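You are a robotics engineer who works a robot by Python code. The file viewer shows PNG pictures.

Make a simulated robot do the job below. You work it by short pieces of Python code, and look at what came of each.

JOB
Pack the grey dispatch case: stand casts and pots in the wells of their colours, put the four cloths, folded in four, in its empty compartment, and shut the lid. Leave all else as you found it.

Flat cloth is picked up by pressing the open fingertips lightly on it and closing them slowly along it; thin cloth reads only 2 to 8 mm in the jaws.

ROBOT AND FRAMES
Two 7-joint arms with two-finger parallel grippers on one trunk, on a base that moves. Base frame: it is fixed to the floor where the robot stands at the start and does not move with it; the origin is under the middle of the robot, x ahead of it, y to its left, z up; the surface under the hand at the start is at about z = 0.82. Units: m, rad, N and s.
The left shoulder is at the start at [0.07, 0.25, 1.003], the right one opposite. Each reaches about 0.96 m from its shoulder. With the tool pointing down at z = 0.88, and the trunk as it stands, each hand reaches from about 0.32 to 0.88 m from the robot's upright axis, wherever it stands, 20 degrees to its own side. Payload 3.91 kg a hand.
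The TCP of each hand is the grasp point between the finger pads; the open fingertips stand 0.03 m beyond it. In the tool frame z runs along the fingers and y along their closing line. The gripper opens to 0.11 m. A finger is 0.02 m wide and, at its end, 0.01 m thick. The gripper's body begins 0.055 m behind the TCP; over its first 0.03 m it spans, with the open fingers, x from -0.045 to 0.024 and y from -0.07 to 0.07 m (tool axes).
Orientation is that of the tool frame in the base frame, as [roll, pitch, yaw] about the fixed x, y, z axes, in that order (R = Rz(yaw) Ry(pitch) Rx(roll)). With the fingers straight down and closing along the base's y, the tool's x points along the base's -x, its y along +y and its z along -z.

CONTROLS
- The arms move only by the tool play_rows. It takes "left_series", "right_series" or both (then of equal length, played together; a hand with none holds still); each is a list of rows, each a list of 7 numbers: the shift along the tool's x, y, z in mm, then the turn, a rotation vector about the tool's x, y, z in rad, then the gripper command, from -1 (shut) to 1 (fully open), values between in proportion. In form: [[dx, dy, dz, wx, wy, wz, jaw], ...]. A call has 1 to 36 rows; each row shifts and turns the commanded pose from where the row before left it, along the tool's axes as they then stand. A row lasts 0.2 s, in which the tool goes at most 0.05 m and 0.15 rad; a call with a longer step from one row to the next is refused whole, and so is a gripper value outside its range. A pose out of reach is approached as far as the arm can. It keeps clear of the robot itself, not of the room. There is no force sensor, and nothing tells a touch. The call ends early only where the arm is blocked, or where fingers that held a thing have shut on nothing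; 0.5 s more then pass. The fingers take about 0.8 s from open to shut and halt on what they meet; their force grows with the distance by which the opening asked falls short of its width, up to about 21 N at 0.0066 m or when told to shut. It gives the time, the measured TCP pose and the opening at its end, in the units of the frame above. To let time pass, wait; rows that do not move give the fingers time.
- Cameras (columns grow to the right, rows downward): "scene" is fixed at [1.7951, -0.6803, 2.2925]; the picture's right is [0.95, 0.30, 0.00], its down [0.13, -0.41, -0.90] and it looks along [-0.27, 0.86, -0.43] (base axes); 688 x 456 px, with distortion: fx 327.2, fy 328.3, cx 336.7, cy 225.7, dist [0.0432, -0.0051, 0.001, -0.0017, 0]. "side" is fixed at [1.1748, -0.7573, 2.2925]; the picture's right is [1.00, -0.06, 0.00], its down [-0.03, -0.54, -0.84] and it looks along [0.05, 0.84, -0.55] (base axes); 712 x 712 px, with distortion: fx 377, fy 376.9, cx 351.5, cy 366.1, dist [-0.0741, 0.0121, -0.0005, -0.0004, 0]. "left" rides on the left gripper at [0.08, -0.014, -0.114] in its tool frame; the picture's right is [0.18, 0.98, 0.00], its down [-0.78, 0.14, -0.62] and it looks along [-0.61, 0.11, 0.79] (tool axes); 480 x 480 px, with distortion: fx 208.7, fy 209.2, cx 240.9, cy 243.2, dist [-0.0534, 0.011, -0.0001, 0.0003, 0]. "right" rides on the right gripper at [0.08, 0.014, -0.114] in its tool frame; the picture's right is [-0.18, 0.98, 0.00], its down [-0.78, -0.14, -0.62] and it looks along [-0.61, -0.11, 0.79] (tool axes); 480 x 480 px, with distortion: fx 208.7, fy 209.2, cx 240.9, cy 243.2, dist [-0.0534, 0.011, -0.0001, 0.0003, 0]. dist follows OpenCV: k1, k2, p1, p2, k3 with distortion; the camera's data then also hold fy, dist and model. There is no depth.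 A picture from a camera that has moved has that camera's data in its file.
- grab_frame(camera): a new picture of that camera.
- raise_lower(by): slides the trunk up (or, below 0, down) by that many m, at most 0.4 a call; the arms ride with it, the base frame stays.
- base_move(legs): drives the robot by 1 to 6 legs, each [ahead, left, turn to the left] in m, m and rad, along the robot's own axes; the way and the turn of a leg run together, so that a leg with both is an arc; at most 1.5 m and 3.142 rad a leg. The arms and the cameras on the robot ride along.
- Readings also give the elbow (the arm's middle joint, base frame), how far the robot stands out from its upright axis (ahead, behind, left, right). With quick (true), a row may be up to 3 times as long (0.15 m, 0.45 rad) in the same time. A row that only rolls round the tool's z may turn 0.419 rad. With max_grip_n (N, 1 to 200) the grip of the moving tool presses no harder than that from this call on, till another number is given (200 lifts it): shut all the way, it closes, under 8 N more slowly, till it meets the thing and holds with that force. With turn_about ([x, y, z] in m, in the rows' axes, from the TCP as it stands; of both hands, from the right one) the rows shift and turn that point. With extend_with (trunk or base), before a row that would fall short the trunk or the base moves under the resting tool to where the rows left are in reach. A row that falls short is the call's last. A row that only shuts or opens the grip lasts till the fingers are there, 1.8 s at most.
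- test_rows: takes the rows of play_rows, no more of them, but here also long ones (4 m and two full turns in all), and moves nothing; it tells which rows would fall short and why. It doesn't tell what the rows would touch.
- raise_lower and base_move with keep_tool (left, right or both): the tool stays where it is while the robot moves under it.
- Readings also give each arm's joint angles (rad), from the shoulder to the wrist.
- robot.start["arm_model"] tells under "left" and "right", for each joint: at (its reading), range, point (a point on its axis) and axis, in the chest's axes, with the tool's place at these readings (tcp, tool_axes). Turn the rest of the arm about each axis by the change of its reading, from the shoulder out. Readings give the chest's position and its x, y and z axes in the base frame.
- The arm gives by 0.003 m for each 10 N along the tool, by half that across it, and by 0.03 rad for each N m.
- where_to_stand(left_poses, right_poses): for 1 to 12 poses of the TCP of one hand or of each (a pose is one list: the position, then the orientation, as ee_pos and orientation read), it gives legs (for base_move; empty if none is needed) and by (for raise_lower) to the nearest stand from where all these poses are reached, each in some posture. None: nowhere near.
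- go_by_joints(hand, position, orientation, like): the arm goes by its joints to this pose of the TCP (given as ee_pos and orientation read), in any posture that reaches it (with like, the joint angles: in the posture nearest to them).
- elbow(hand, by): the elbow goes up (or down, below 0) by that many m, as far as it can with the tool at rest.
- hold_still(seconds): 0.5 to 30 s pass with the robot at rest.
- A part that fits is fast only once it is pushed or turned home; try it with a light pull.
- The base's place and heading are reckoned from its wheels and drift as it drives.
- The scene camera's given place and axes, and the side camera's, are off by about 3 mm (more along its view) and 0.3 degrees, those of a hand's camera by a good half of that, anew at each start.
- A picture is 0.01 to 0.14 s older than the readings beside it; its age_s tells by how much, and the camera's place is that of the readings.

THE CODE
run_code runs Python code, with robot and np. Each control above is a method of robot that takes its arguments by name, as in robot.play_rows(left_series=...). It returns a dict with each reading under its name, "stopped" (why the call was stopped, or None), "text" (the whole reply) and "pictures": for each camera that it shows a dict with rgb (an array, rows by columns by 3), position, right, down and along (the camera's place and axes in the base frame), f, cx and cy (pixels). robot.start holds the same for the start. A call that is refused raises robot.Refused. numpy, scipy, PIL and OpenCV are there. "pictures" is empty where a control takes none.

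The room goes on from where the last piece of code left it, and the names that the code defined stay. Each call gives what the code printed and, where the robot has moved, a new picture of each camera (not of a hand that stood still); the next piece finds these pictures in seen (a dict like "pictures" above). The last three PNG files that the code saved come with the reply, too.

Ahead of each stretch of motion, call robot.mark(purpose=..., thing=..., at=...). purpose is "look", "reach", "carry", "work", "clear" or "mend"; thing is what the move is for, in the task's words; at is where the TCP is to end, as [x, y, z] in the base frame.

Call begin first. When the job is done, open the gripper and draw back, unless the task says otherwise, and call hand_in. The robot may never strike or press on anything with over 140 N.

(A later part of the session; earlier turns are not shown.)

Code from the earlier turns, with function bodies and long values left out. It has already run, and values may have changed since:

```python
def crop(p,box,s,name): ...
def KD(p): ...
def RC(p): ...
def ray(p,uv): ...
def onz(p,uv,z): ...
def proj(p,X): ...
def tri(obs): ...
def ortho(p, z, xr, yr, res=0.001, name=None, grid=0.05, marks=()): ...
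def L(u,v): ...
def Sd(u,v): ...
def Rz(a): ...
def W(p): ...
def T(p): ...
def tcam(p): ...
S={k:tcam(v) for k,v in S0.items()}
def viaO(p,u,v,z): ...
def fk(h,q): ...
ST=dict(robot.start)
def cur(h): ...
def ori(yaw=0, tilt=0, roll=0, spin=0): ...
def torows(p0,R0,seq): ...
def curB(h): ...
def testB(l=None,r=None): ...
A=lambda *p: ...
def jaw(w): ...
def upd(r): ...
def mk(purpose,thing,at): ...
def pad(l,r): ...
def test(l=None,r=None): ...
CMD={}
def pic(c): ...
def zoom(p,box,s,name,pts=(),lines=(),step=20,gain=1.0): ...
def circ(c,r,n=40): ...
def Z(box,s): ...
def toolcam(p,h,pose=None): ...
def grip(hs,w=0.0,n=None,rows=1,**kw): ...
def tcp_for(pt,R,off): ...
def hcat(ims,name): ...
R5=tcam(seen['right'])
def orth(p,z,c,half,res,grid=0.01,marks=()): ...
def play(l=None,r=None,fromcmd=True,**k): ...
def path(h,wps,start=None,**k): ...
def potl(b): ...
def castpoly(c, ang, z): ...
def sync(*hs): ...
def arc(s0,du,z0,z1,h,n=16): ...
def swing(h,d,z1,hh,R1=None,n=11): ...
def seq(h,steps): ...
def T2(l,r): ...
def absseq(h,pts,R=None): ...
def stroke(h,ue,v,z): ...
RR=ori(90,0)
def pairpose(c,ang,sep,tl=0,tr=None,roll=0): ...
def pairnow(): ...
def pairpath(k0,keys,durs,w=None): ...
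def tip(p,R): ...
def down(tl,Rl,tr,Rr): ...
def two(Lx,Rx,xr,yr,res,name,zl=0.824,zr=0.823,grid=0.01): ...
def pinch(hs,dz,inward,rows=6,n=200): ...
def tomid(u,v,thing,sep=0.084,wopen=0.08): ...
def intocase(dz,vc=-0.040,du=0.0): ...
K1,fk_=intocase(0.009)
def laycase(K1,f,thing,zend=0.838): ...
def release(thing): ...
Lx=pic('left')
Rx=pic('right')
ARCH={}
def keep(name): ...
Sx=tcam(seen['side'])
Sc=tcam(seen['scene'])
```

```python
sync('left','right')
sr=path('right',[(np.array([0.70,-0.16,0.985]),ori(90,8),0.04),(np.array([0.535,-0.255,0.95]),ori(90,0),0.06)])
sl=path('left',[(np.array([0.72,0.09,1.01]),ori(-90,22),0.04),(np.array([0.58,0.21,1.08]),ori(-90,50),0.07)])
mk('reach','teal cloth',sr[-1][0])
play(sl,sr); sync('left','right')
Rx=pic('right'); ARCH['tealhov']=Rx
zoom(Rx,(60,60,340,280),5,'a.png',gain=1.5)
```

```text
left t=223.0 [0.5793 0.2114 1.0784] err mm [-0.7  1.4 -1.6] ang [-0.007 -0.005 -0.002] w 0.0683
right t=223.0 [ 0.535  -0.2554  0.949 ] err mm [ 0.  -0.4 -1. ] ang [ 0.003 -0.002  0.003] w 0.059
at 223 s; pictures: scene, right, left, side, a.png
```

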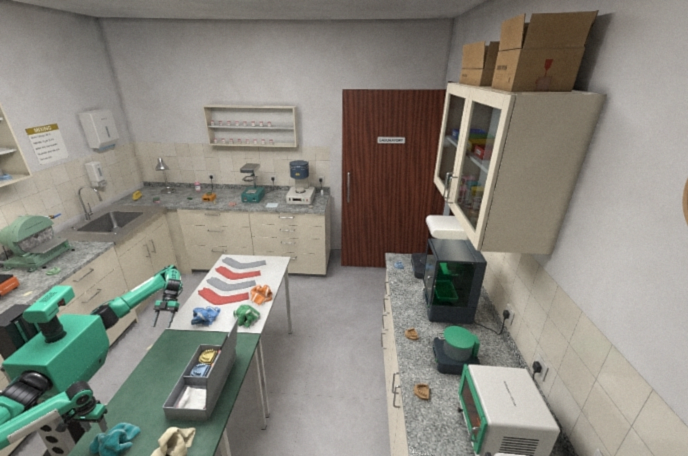

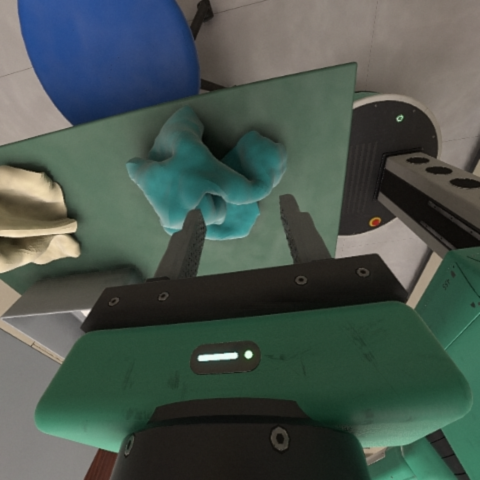

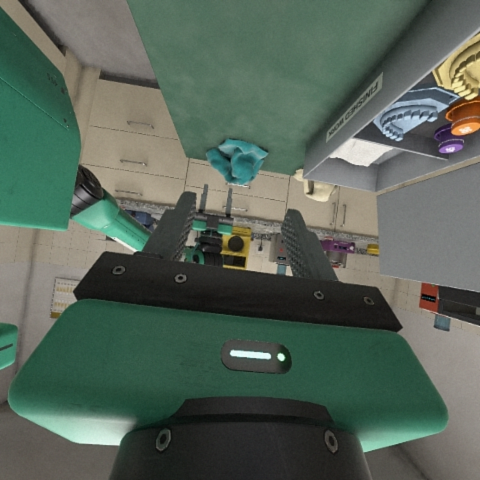

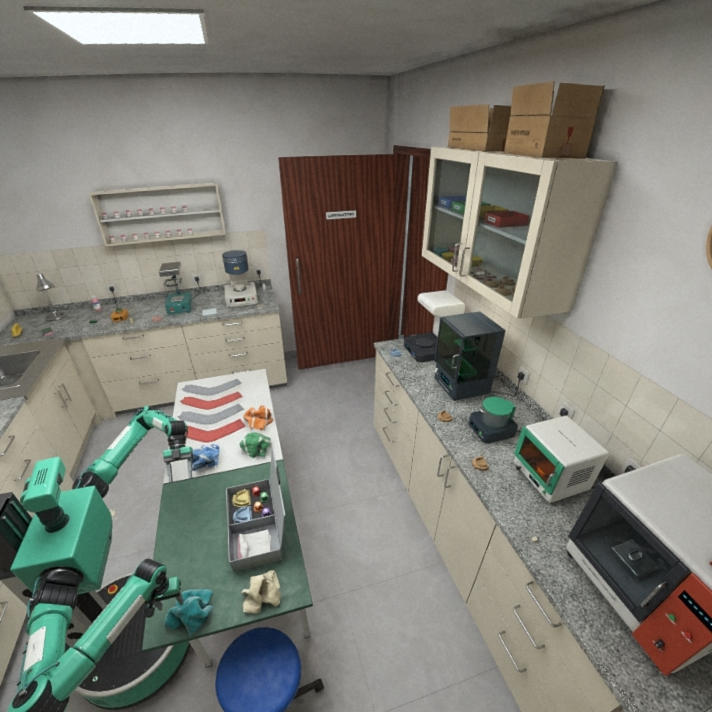

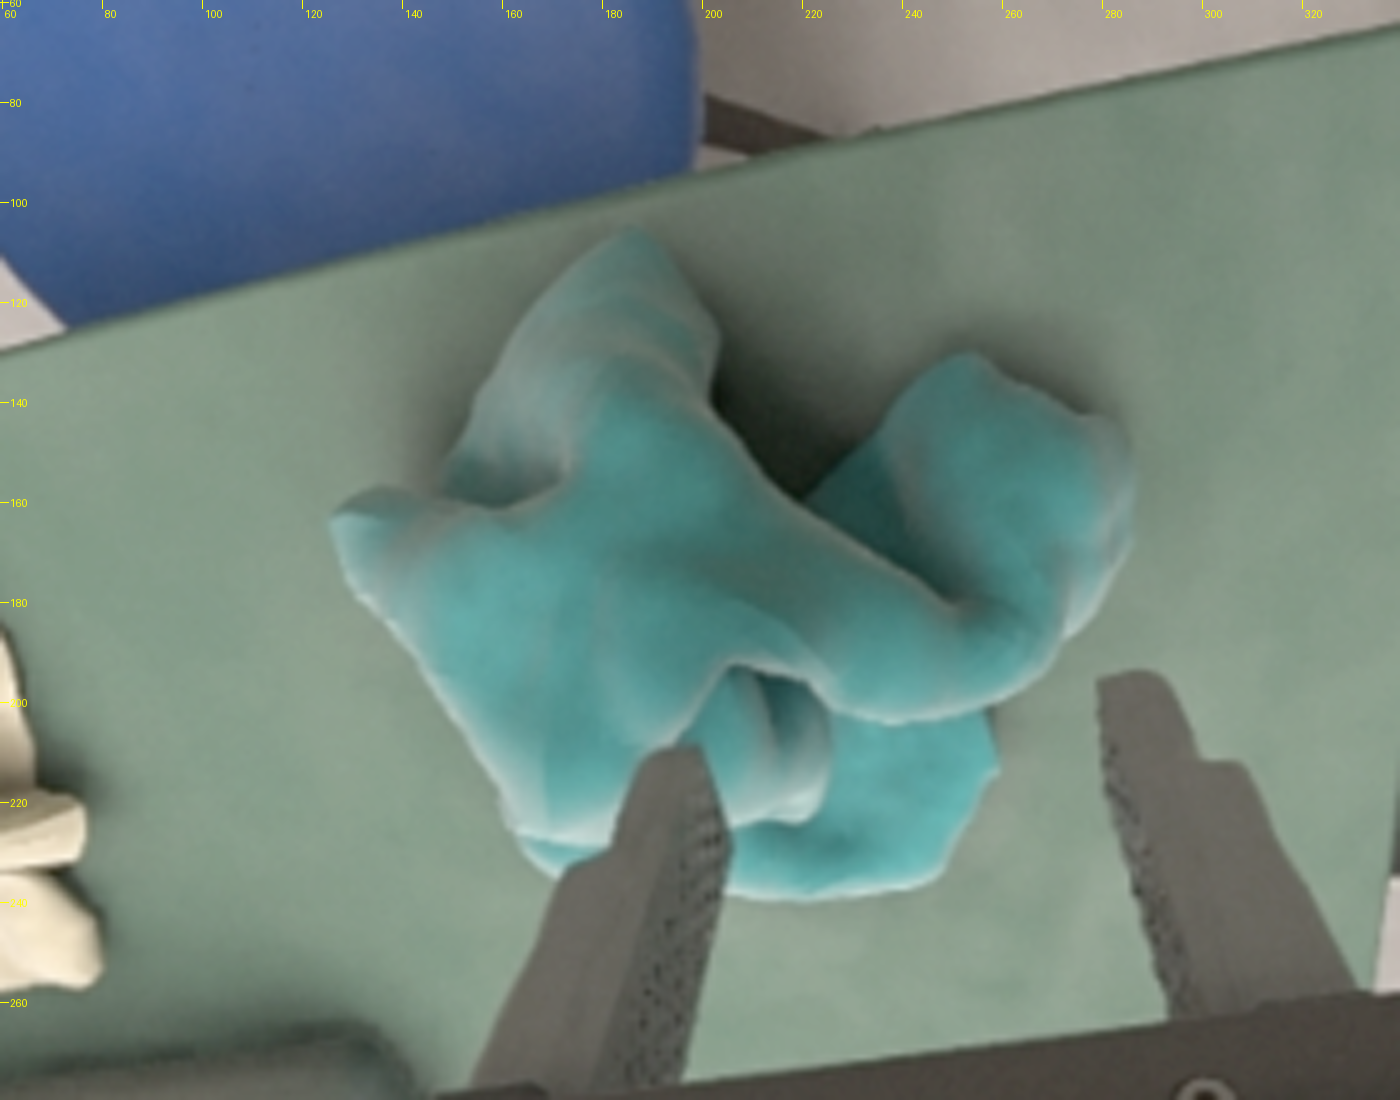

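```python
for uv in[(236,148),(286,152),(253,130),(262,160)]: print(onz(Rx,uv,0.835).round(3))
g=np.array([0.510,-0.282,0.854])
mk('reach','teal cloth',g)
play(None,path('right',[(g+[0,0,0.04],RR,0.075),(g,RR,None,0.02)],v=0.03))
grip(['right'],0,200)
sr=path('right',[(g+[0.005,0.015,0.08],None),(np.array([0.55,-0.16,1.12]),None),(np.array([0.575,-0.04,1.22]),RR)],v=0.04)
mk('carry','teal cloth',sr[-1][0])
play(None,sr)
print(ST['right_joint angles'])
```

```text
[ 0.535 -0.283  0.835]
[ 0.484 -0.27   0.835]
[ 0.516 -0.296  0.835]
[ 0.51  -0.266  0.835]
right t=224.6 [ 0.51   -0.2818  0.8543] err mm [0.  0.2 0.3] ang [-0.005 -0.     0.003] w 0.0746
grip [('right', 0.0054, array([ 0.5094, -0.2823,  0.8539]))] None t 226.0
right t=229.7 [ 0.5751 -0.0389  1.2193] err mm [ 0.1  1.1 -0.7] ang [-0.007 -0.004 -0.005] w 0.0053
[2.562, 0.419, -1.864, 1.494, -0.702, 1.799, 2.618]
at 230 s; pictures: scene, right, side
```

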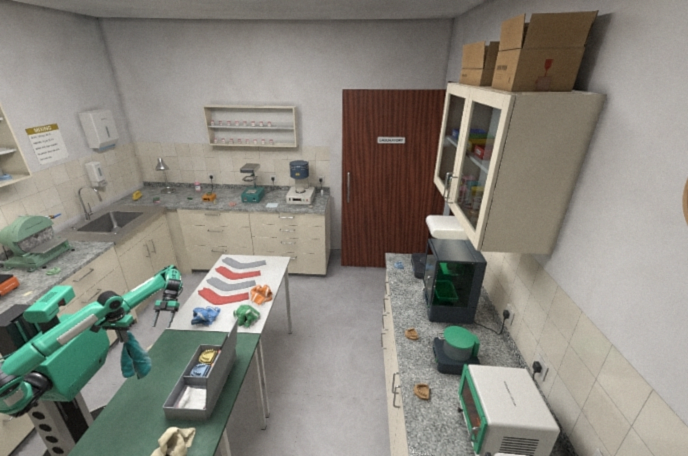

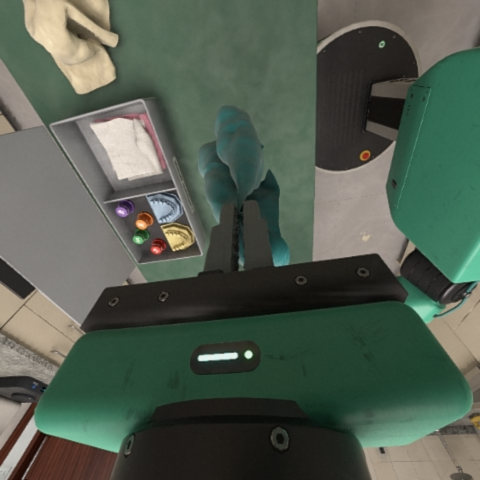

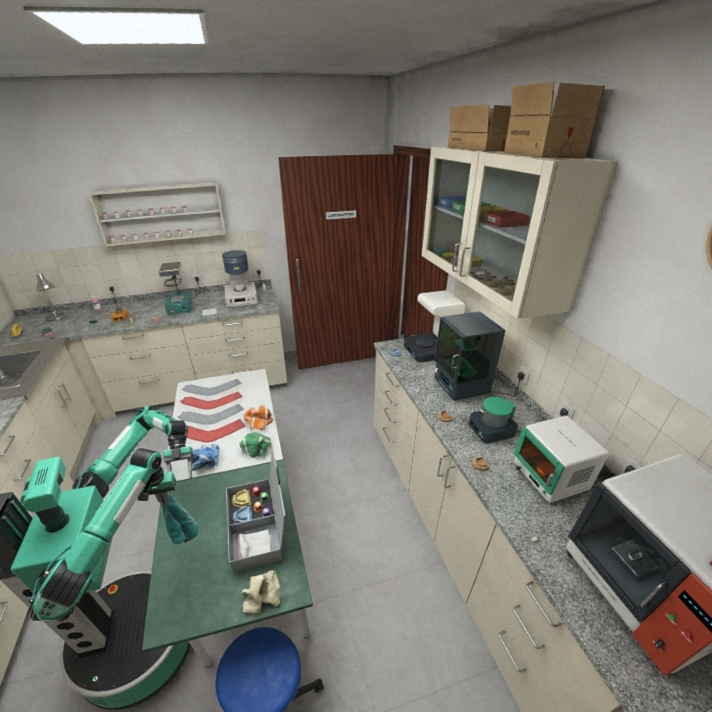

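```python
Lx=pic('left');Rx=tcam(seen['right']);Sc=tcam(seen['scene']);Sx=tcam(seen['side'])
zoom(Lx,(130,80,350,290),5,'a.png',gain=1.6)
hcat([zoom(Sc,(105,315,175,390),10,None,gain=1.5,step=10),zoom(Sx,(145,475,215,550),10,None,gain=1.5,step=10)],'b.png')
zoom(Rx,(170,90,310,280),6,'c.png',gain=1.8)
```

```text
at 234 s; pictures: a.png, b.png, c.png
```

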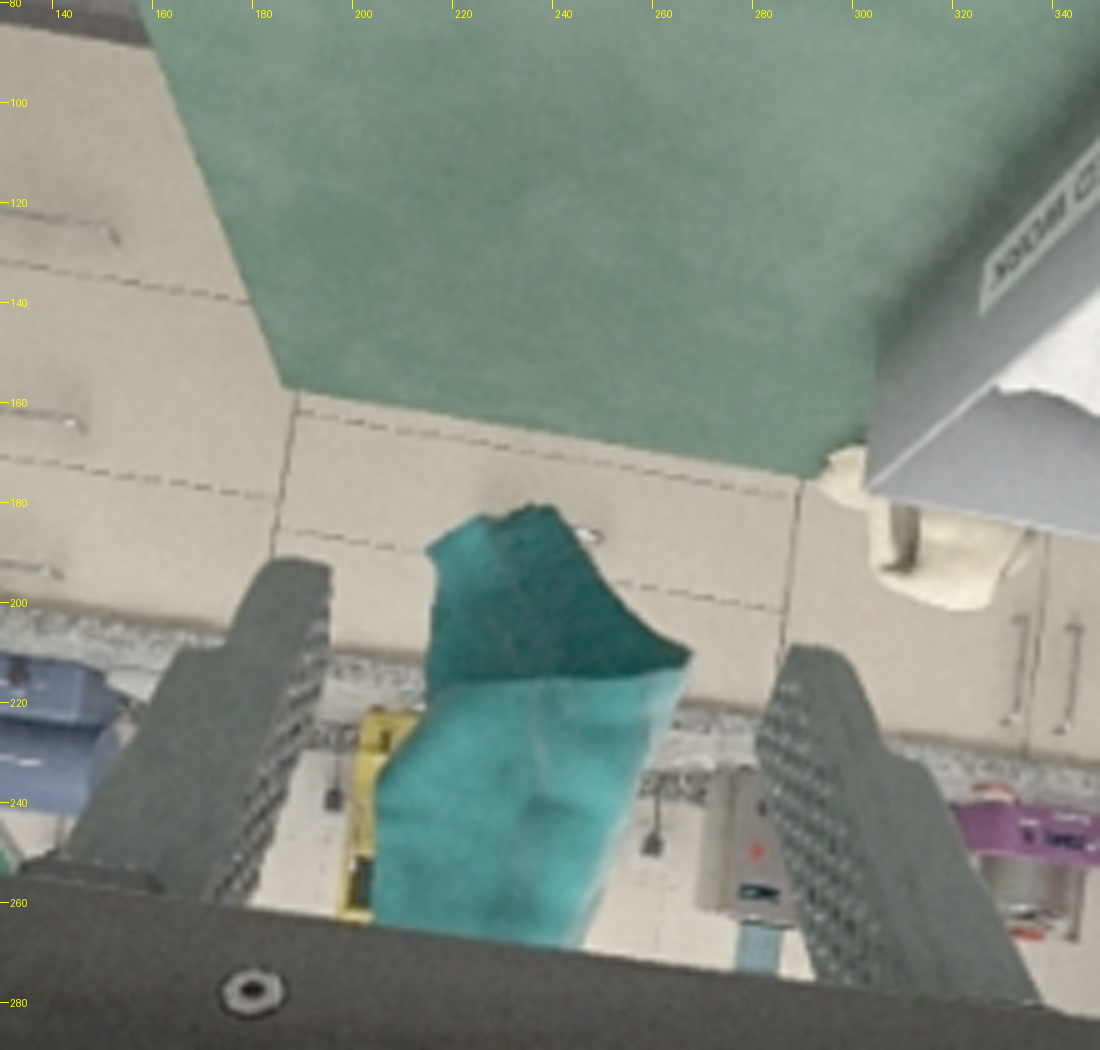

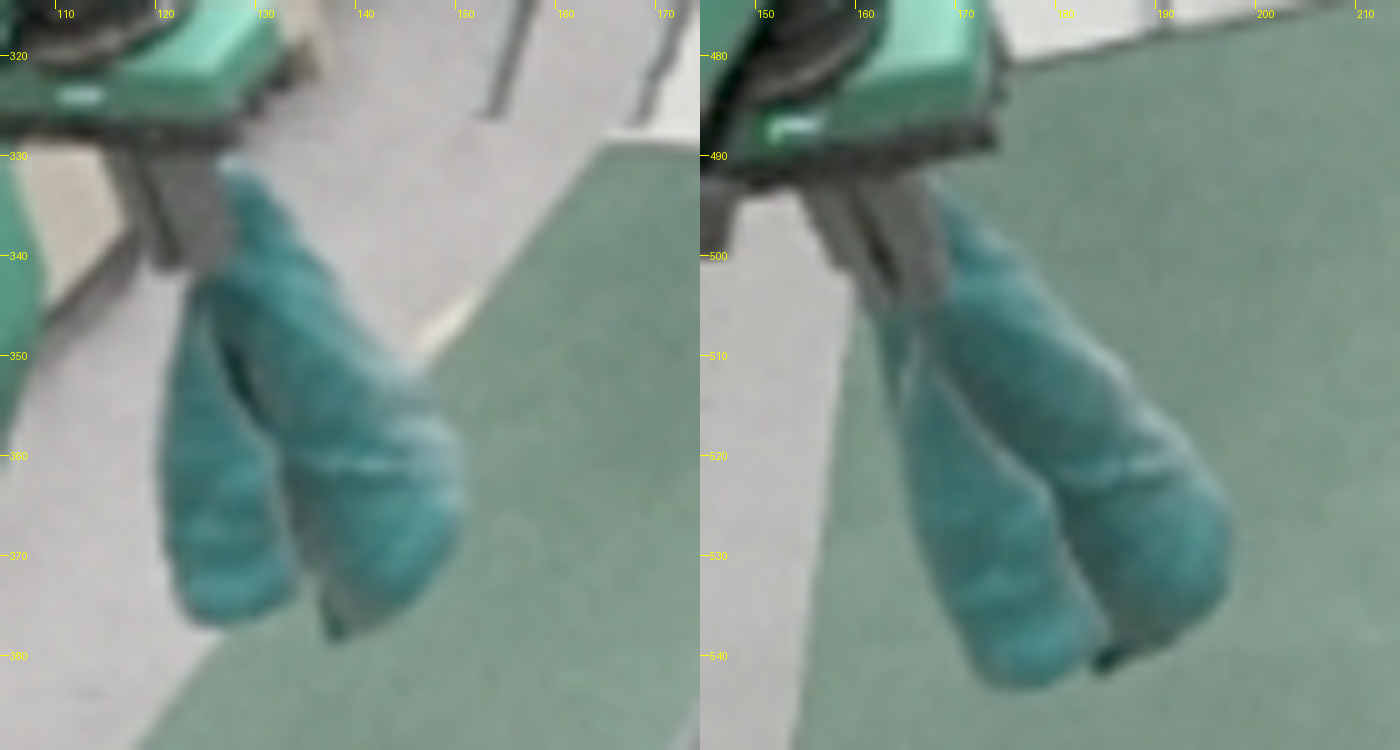

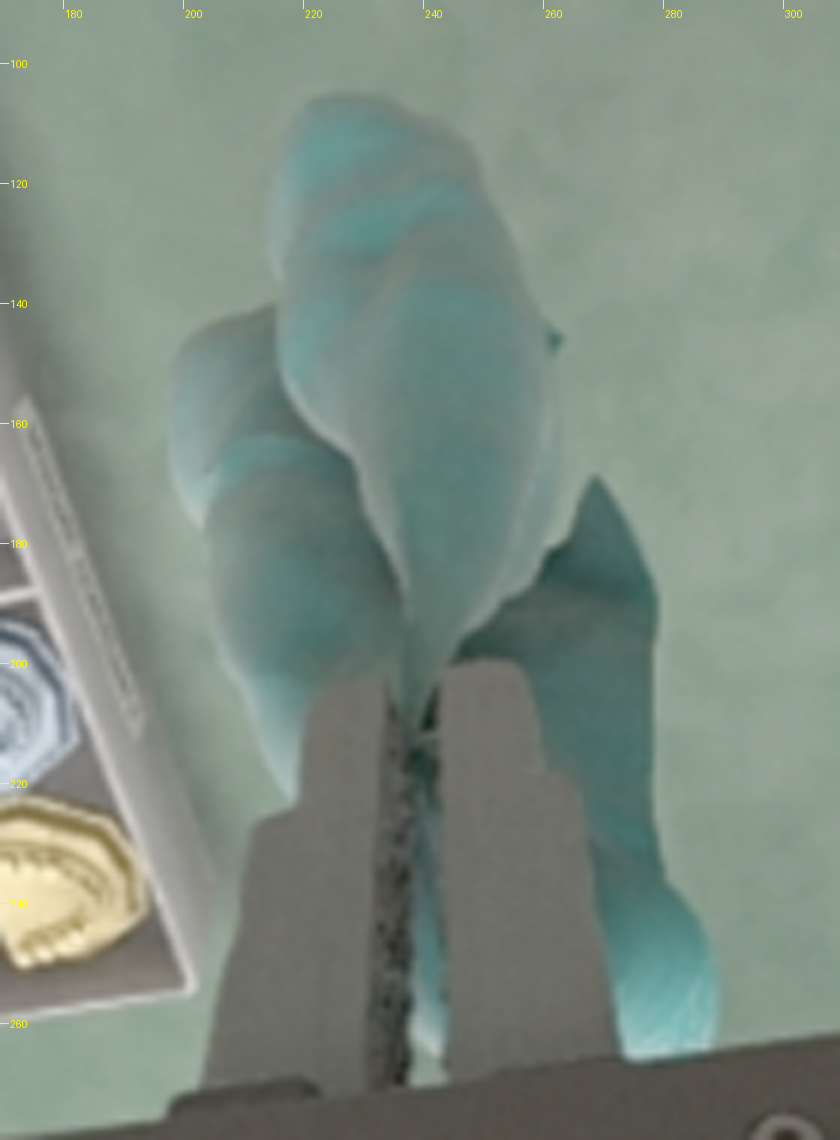

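```python
import itertools
Lc={'La':(215,189),'Lb':(238,180.5),'Lc':(267.5,210),'Ld':(205,233),'Le':(226,183)}
Rc={'Ra':(269,169),'Rb':(263,146),'Rc':(226,106),'Rd':(203,148)}
for (a,ua),(b,ub) in itertools.product(Lc.items(),Rc.items()):
    X,e=tri([(Lx,ua),(Rx,ub)])
    if max(np.abs(e).max(),0)<4: print(a,b,X.round(3),e,proj(Sc,X).round(1),proj(Sx,X).round(1))
for a,ua in Lc.items():
    X,e=tri([(Lx,ua),(Sc,(138,378.5)),(Sx,(185,541.8))]); print(a,X.round(3),e,proj(Rx,X).round(1))
X,e=tri([(Sc,(126,377)),(Sx,(176,543))]);print(X,e)
```

```text
La Ra [ 0.542 -0.001  0.993] [array([-3.5, -0.3]), array([-3.6,  0.4])] [133.5 367.9] [171.7 529. ]
La Rb [ 0.544 -0.036  0.983] [array([-1.4, -0.2]), array([-1.7,  0.2])] [129.5 375.6] [172.  538.1]
Lb Rc [ 0.59  -0.097  0.94 ] [array([0., 0.]), array([ 0., -0.])] [132.9 394.5] [186.5 556. ]
Ld Ra [ 0.541 -0.026  1.067] [array([0.3, 0. ]), array([ 0.5, -0. ])] [125.5 360.8] [165.2 523.2]
Ld Rb [ 0.542 -0.054  1.065] [array([1.9, 0.1]), array([ 3. , -0.3])] [121.6 366.2] [164.9 529.9]
La [ 0.571 -0.044  0.97 ] [array([14.1, -3.4]), array([-3.1,  0.9]), array([-4.7, -1.5])] [243.2 142.4]
Lb [ 0.584 -0.04   0.961] [array([-1.4,  1. ]), array([0.5, 1.8]), array([-0.6, -1.7])] [235.9 144.7]
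Lc [ 0.624 -0.073  1.007] [array([-16.3,   1.7]), array([2. , 1.2]), array([ 6.7, -3.5])] [203.2 133.8]
Ld [ 0.586 -0.082  1.034] [array([ 26. , -10.8]), array([-9.1, -1.6]), array([-5.8, -3.1])] [226.6 124. ]
Le [ 0.577 -0.041  0.963] [array([ 6.4, -1. ]), array([-1.2,  1.4]), array([-2.8, -1.4])] [240.3 143.9]
[ 0.57562511 -0.09036938  1.03359484] [array([-0.7,  1.4]), array([ 0. , -1.6])]
at 234 s; pictures: none, as the robot has not moved
```

```python
L0=Lx
sl=path('left',[(np.array([0.575,0.06,0.99]),ori(-90,65),0.07)],v=0.035)
mk('reach','teal cloth',sl[-1][0])
play(sl,None)
Lx=pic('left'); L1=Lx
def up(im): return im.rotate(180)
zoom(Lx,(160,140,330,290),7,'a.png',gain=1.8,step=10)
print(ST['left_joint angles'])
```

```text
left t=236.7 [0.5755 0.0592 0.989 ] err mm [ 0.5 -0.8 -1. ] ang [ 0.008 -0.001 -0.003] w 0.0683
[1.696, 0.812, -1.518, 2.108, 2.169, -0.585, -0.506]
at 237 s; pictures: scene, left, side, a.png
```

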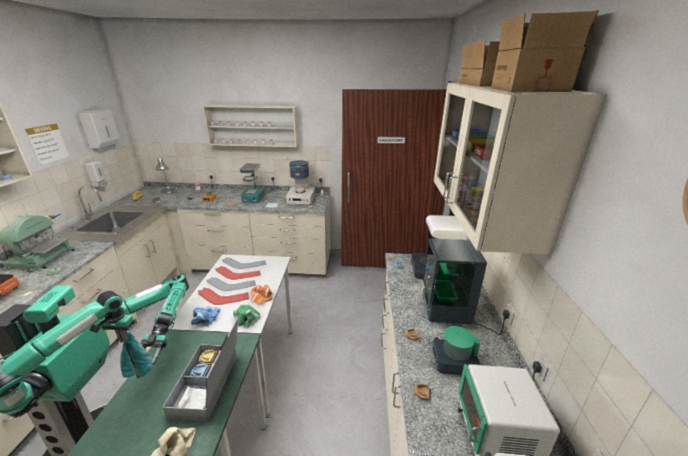

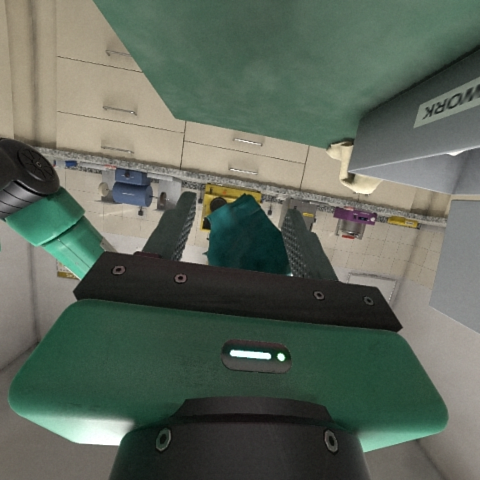

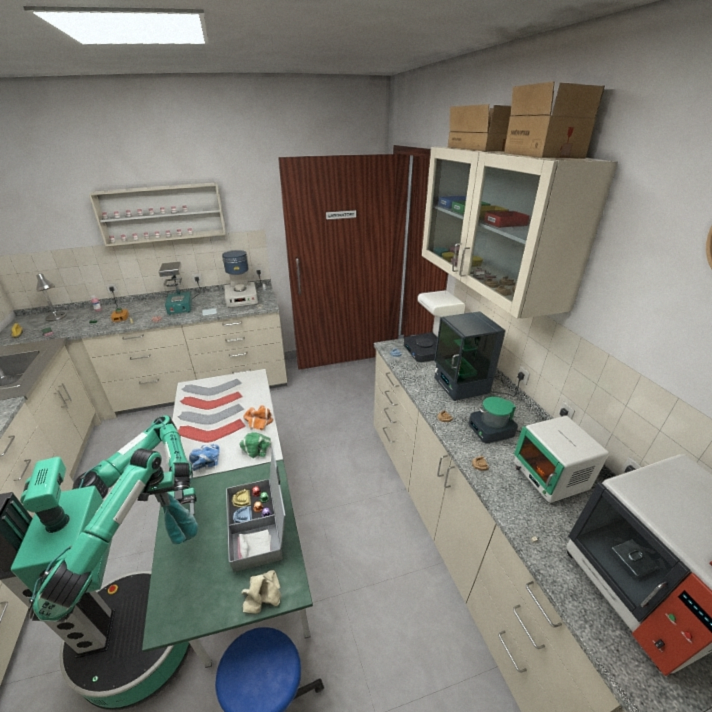

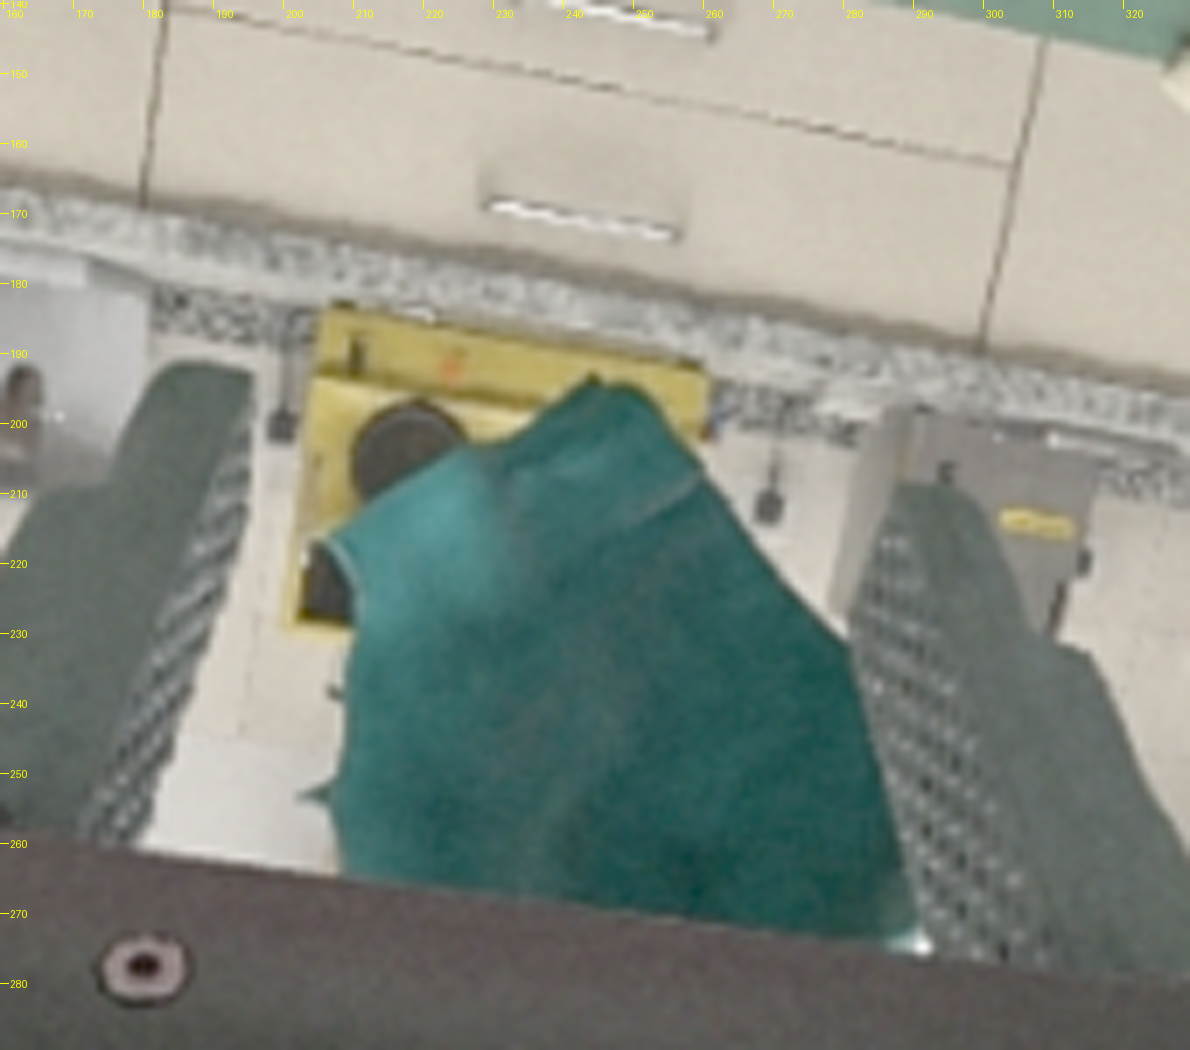

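```python
Rx=pic('right')
for k,a,b in[('La',(215,189),(206.5,216.5)),('Lb',(238,180.5),(246,194.5)),('Le',(227,183),(227,203)),('Lc',(267.5,210),(292,274))]:
    X,e=tri([(L0,a),(L1,b)]); print(k,X.round(3),e,proj(Rx,X).round(1))
for r_ in[(269,169),(263,146)]:
    X,e=tri([(L1,(202,253)),(Rx,r_)]); print('spike',X.round(3),e,proj(L0,X).round(1))
    X,e=tri([(L1,(206.5,216.5)),(Rx,r_),(L0,(215,189))]); print('La',X.round(3),e)
```

```text
La [ 0.547 -0.014  0.989] [array([-0.2, -0. ]), array([0.3, 0.1])] [261.1 162.1]
Lb [ 0.585 -0.032  0.961] [array([-0.6,  0. ]), array([1.1, 0. ])] [236.2 150.2]
Le [ 0.566 -0.02   0.973] [array([-0.4, -0.1]), array([0.8, 0.1])] [248.8 157.3]
Lc [0.632 0.029 1.022] [array([-2.1,  0.4]), array([ 4. , -0.3])] [214.6 203.3]
spike [ 0.543 -0.014  1.027] [array([-4.3, -0. ]), array([-3. ,  0.1])] [209.2 210.2]
La [ 0.544 -0.002  0.991] [array([-4.5,  2.2]), array([-5. , -0.1]), array([-2.3, -1.4])]
spike [ 0.544 -0.049  1.037] [array([-0.3, -0. ]), array([-0.3,  0. ])] [209.9 218.6]
La [ 0.544 -0.036  0.987] [array([-0.5, -4. ]), array([-1.9,  1.3]), array([-1.4,  2.1])]
at 237 s; pictures: none, as the robot has not moved
```

```python
La_=np.array([0.546,-0.012,0.989])
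Rq=ori(-40,70); ap=Rq[:,2]
pre=tip(La_+[0,0,0.008]-0.018*ap,Rq)
sl=path('left',[(np.array([0.535,0.055,1.005]),ori(-65,68),0.05),(pre,Rq,0.04)],v=0.03)
print(test(sl+path('left',[(pre+0.036*ap,Rq)],start=sl[-1])))
mk('reach','teal cloth',pre+0.036*ap)
play(sl,None)
Lx=pic('left'); L2_=Lx; Rx=pic('right')
hcat([zoom(Lx,(180,160,320,280),6,None,gain=1.8,step=10,pts=[La_,[0.585,-0.032,0.961],[0.544,-0.049,1.037]]),zoom(Rx,(230,120,330,240),6,None,gain=1.8,step=10,pts=[La_])],'a.png')
```

```text
every row is in reach
left t=239.4 [0.5123 0.0158 1.0127] err mm [ 0.9 -1.2 -0.7] ang [ 0.006  0.001 -0.002] w 0.0393
at 240 s; pictures: scene, left, side, a.png
```

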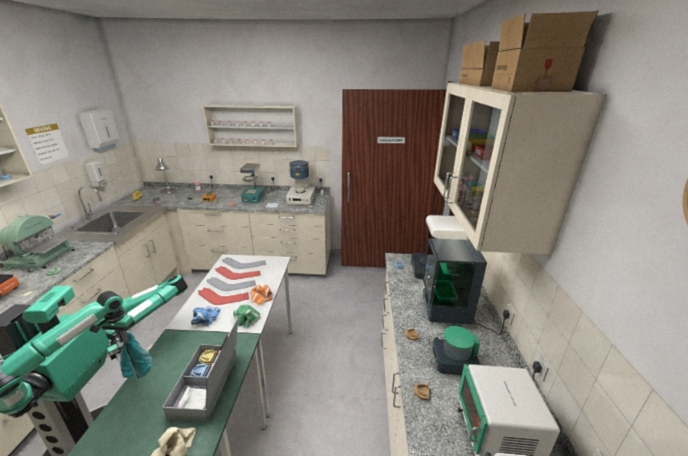

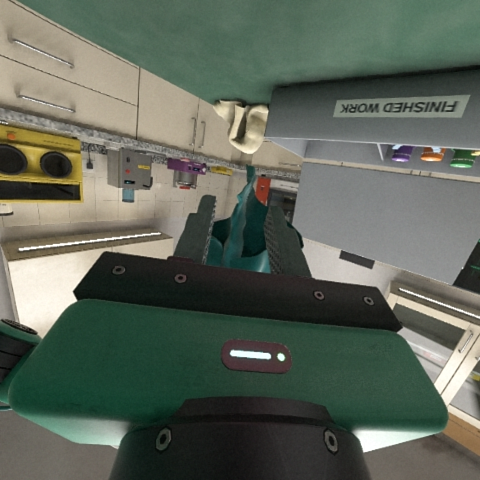

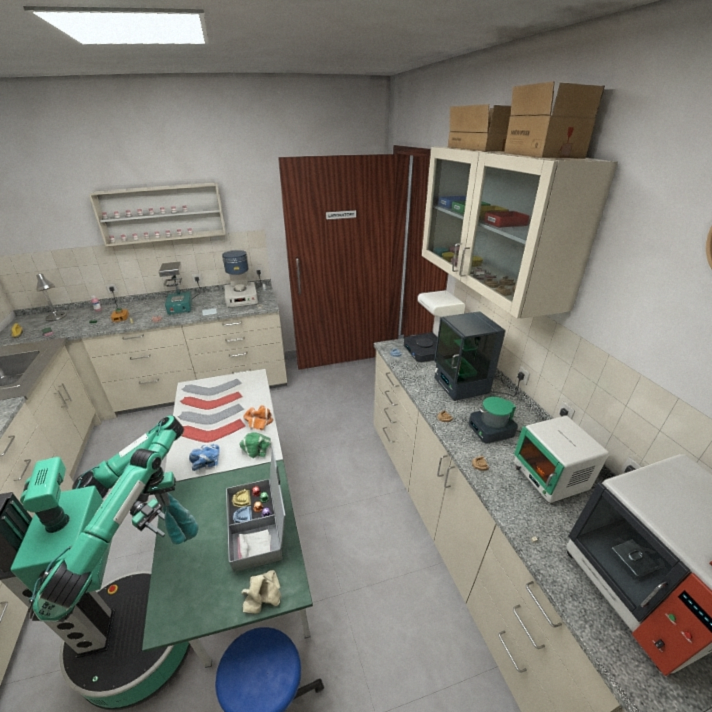

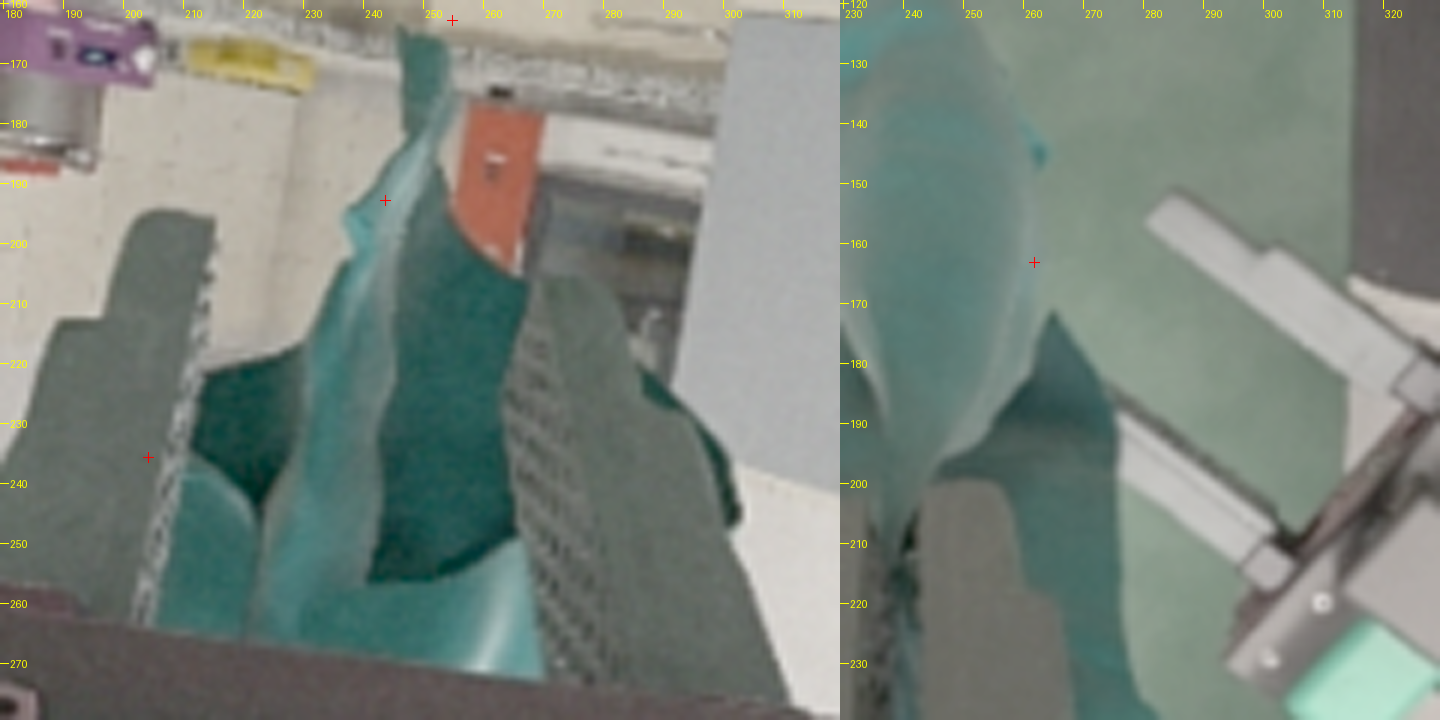

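```python
X,e=tri([(L0,(238,180.5)),(L1,(246,194.5)),(L2_,(249,164.5))]); print(X,e)
Lb_=X
Rq=ori(-40,85); ap=Rq[:,2]
g=tip(Lb_+[0,0,0.008]+0.014*ap,Rq)
sl=path('left',[(g-0.045*ap,Rq,0.045),(g,Rq)],v=0.02)
mk('reach','teal cloth',g)
play(sl,None)
Lx=pic('left')
zoom(Lx,(180,160,320,280),6,'a.png',gain=1.8,step=10,pts=[Lb_])
```

```text
[ 0.58526806 -0.03813083  0.96132577] [array([-0.8,  1. ]), array([0.8, 0.1]), array([ 1. , -1.8])]
Traceback (most recent call last):
  File "code76", line 8, in <module>
    play(sl,None)
    ~~~~^^^^^^^^^
  File "code18", line 4, in play
    def play(l=None,r=None,fromcmd=True,**k): return _play(l,r,fromcmd=fromcmd,**k)
                                                     ~~~~~^^^^^^^^^^^^^^^^^^^^^^^^^
  File "code6", line 50, in play
    if not t.startswith('every row'): raise RuntimeError(t)
                                      ^^^^^^^^^^^^^^^^^^^^^
RuntimeError: left hand would fall short: row 1, 2 (row 1: joint 4 at its end (1 is at the shoulder); short by 0.006 m and 0.052 rad; another posture of the arm reaches the last pose; with extend_with the robot looks for a place from which the rows are in reach)
at 240 s; pictures: scene, side
```

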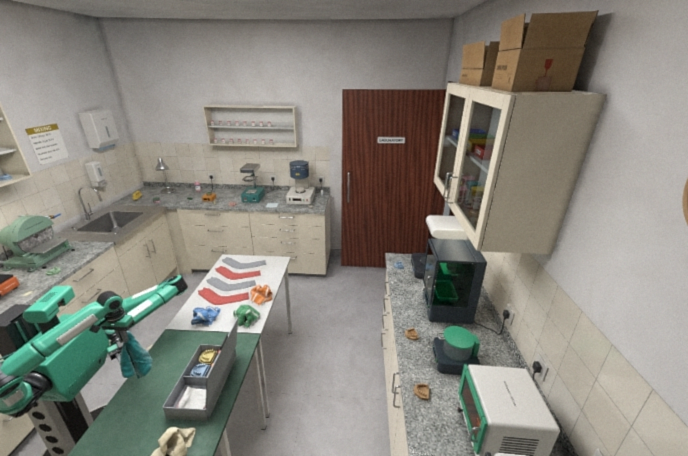

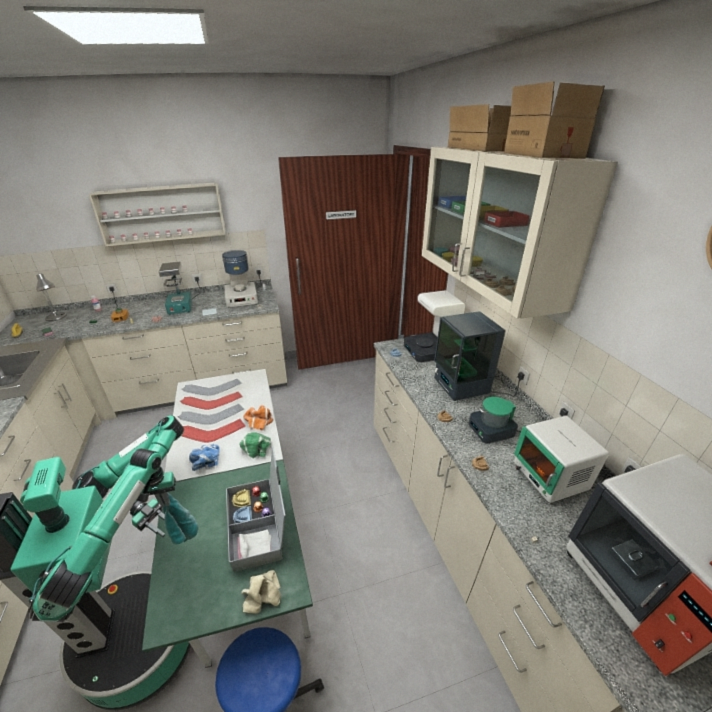

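```python
Rq=ori(-42,82); ap=Rq[:,2]
g=tip(Lb_+[0,0,0.008]+0.014*ap,Rq)
sl=path('left',[(g-0.032*ap+[0,0,0.003],ori(-42,76),0.045),(g,Rq)],v=0.02)
play(sl,None)
Lx=pic('left')
zoom(Lx,(180,160,320,280),6,'a.png',gain=1.8,step=10,pts=[Lb_])
```

```text
left t=241.3 [ 0.5739 -0.0289  0.9703] err mm [ 0.4 -1.3 -1.3] ang [ 0.005 -0.002 -0.002] w 0.0433
at 241 s; pictures: scene, left, side, a.png
```

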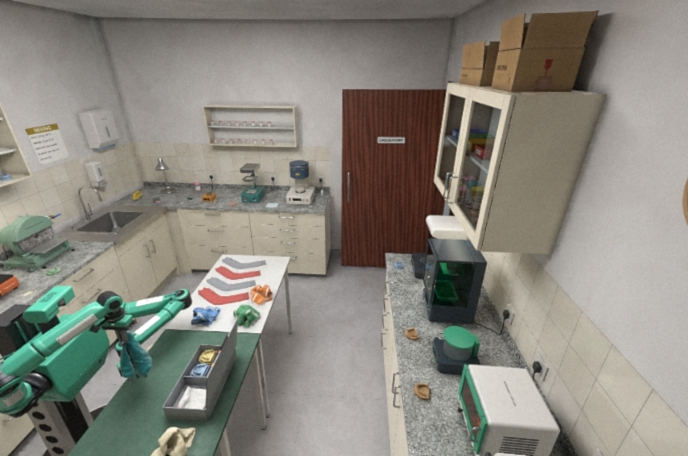

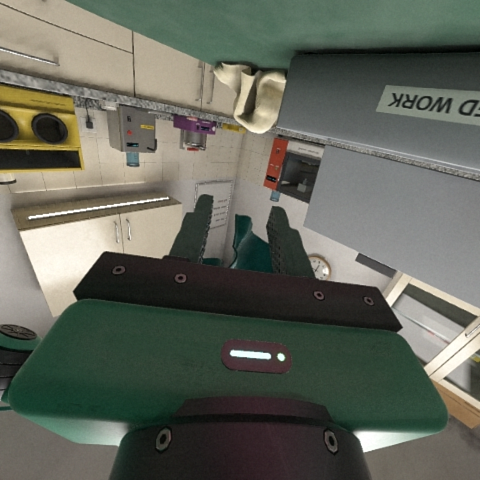

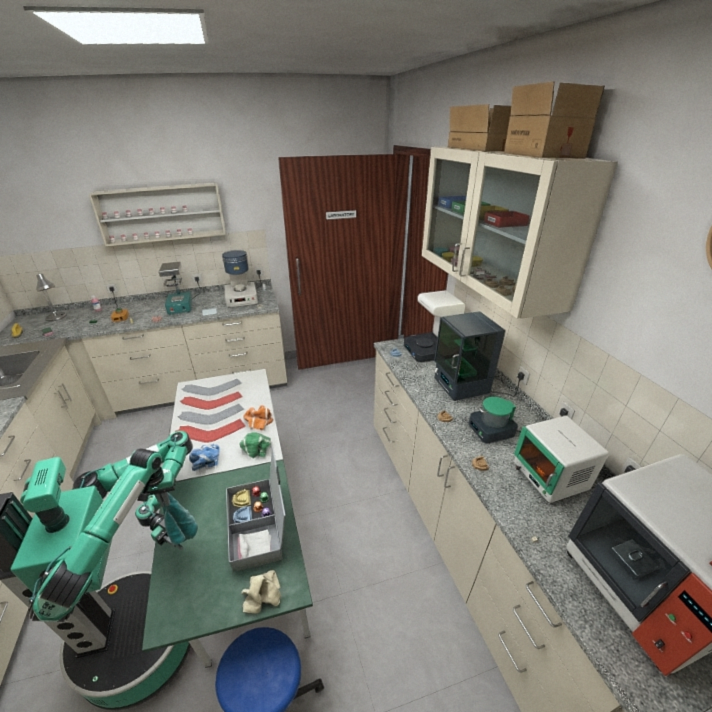

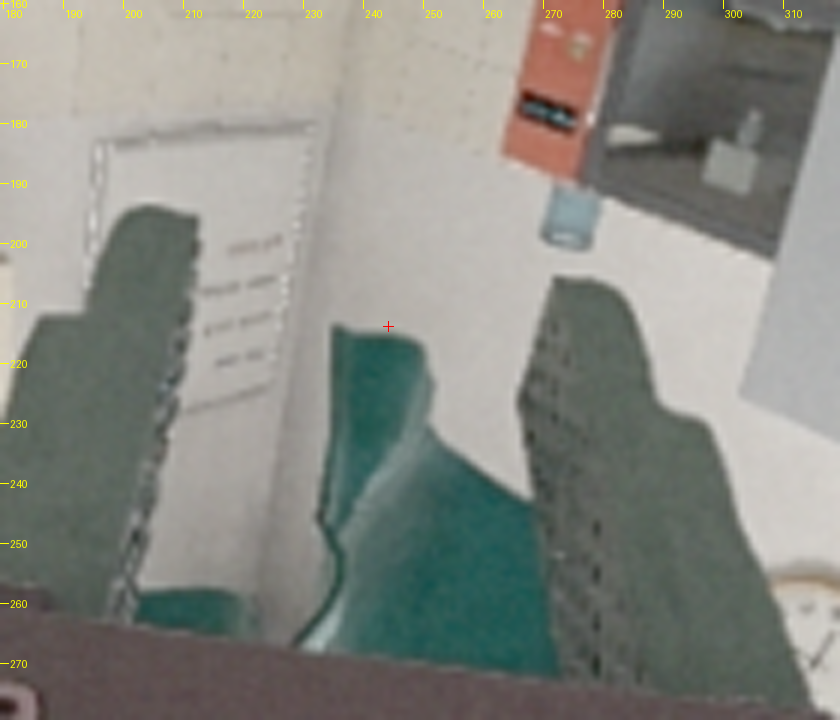

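```python
grip(['left'],0,200)
Lx=pic('left')
zoom(Lx,(180,160,320,280),6,'a.png',gain=1.8,step=10)
```

```text
grip [('left', 0.002, array([ 0.5739, -0.0288,  0.9704]))] None t 242.2
at 243 s; pictures: scene, left, side, a.png
```

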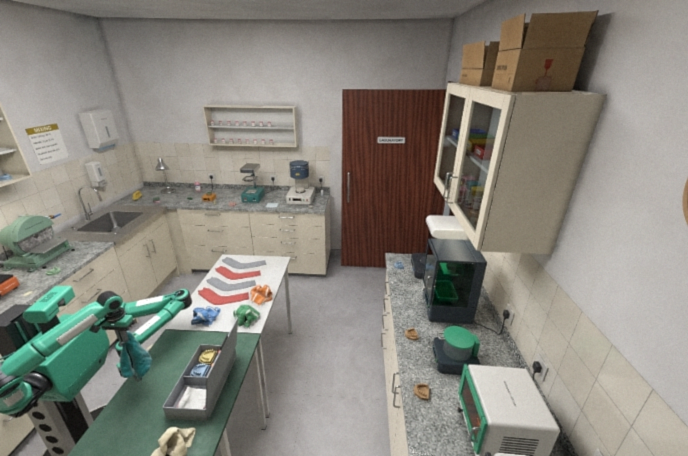

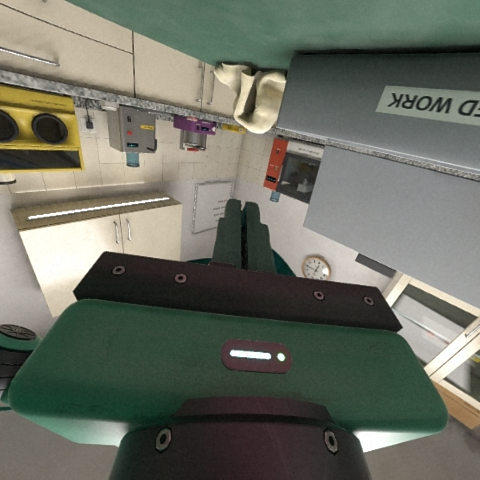

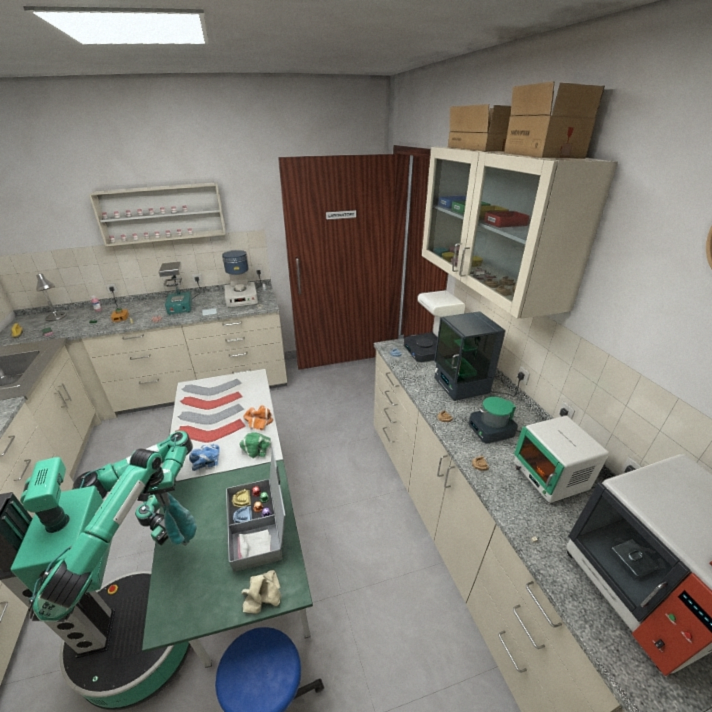

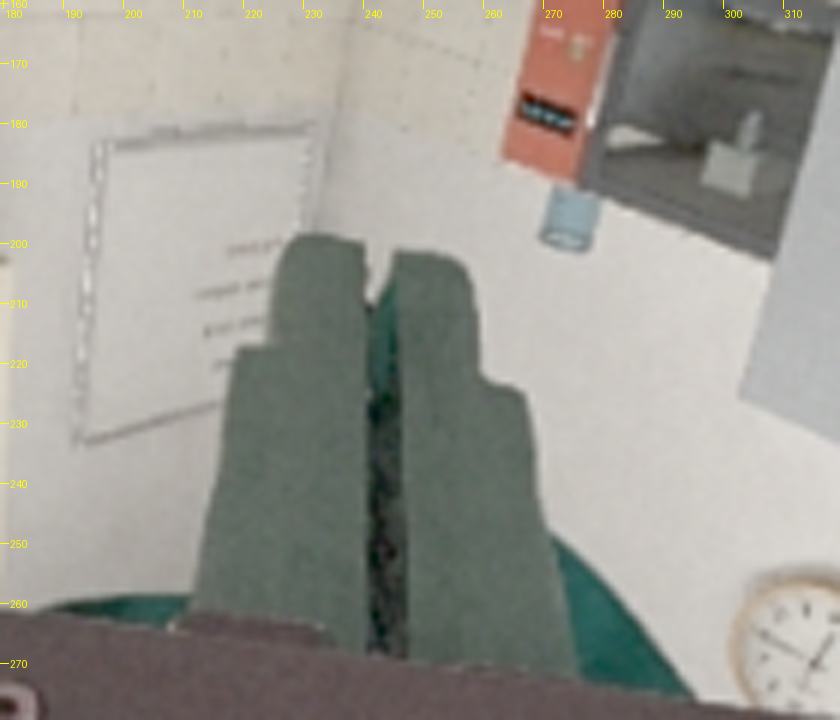

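```python
def tippath(h,wps,**k): return path(h,[(tip(w[0],w[1]),*w[1:]) for w in wps],**k)
sl=tippath('left',[((0.59,0.03,1.02),ori(-58,58)),((0.58,0.08,1.11),ori(-78,35)),((0.575,0.09,1.19),ori(-90,15))],durs=[5,5,5])
sr=tippath('right',[((0.575,-0.085,1.18),RR),((0.575,-0.115,1.175),ori(90,8)),((0.575,-0.125,1.17),ori(90,15))],durs=[5,5,5],n=len(sl))
print([round(float(np.linalg.norm(a[0]+0.03*a[1][:,2]-b[0]-0.03*b[1][:,2])),3) for a,b in zip(sl,sr)])
mk('work','teal cloth',sl[-1][0])
play(sl,sr)
Lx=pic('left');Rx=pic('right');Sc=pic('scene');Sx=pic('side')
hcat([zoom(Lx,(160,90,330,280),4,None,gain=1.6),zoom(Rx,(150,90,320,280),4,None,gain=1.6)],'a.png')
hcat([zoom(Sc,(95,300,185,400),8,None,gain=1.5,step=10),zoom(Sx,(135,455,225,565),8,None,gain=1.5,step=10)],'b.png')
```

```text
[0.217, 0.209, 0.202, 0.199, 0.198, 0.197, 0.199, 0.202, 0.205, 0.206, 0.205, 0.207, 0.21, 0.214, 0.216]
left t=246.9 [0.5753 0.0964 1.2184] err mm [ 0.3 -1.4 -0.6] ang [0.004 0.003 0.001] w 0.002
right t=246.9 [ 0.574  -0.1321  1.1984] err mm [-1.   0.7 -0.6] ang [ 0.     0.    -0.004] w 0.0053
at 250 s; pictures: scene, right, left, side, a.png, b.png
```

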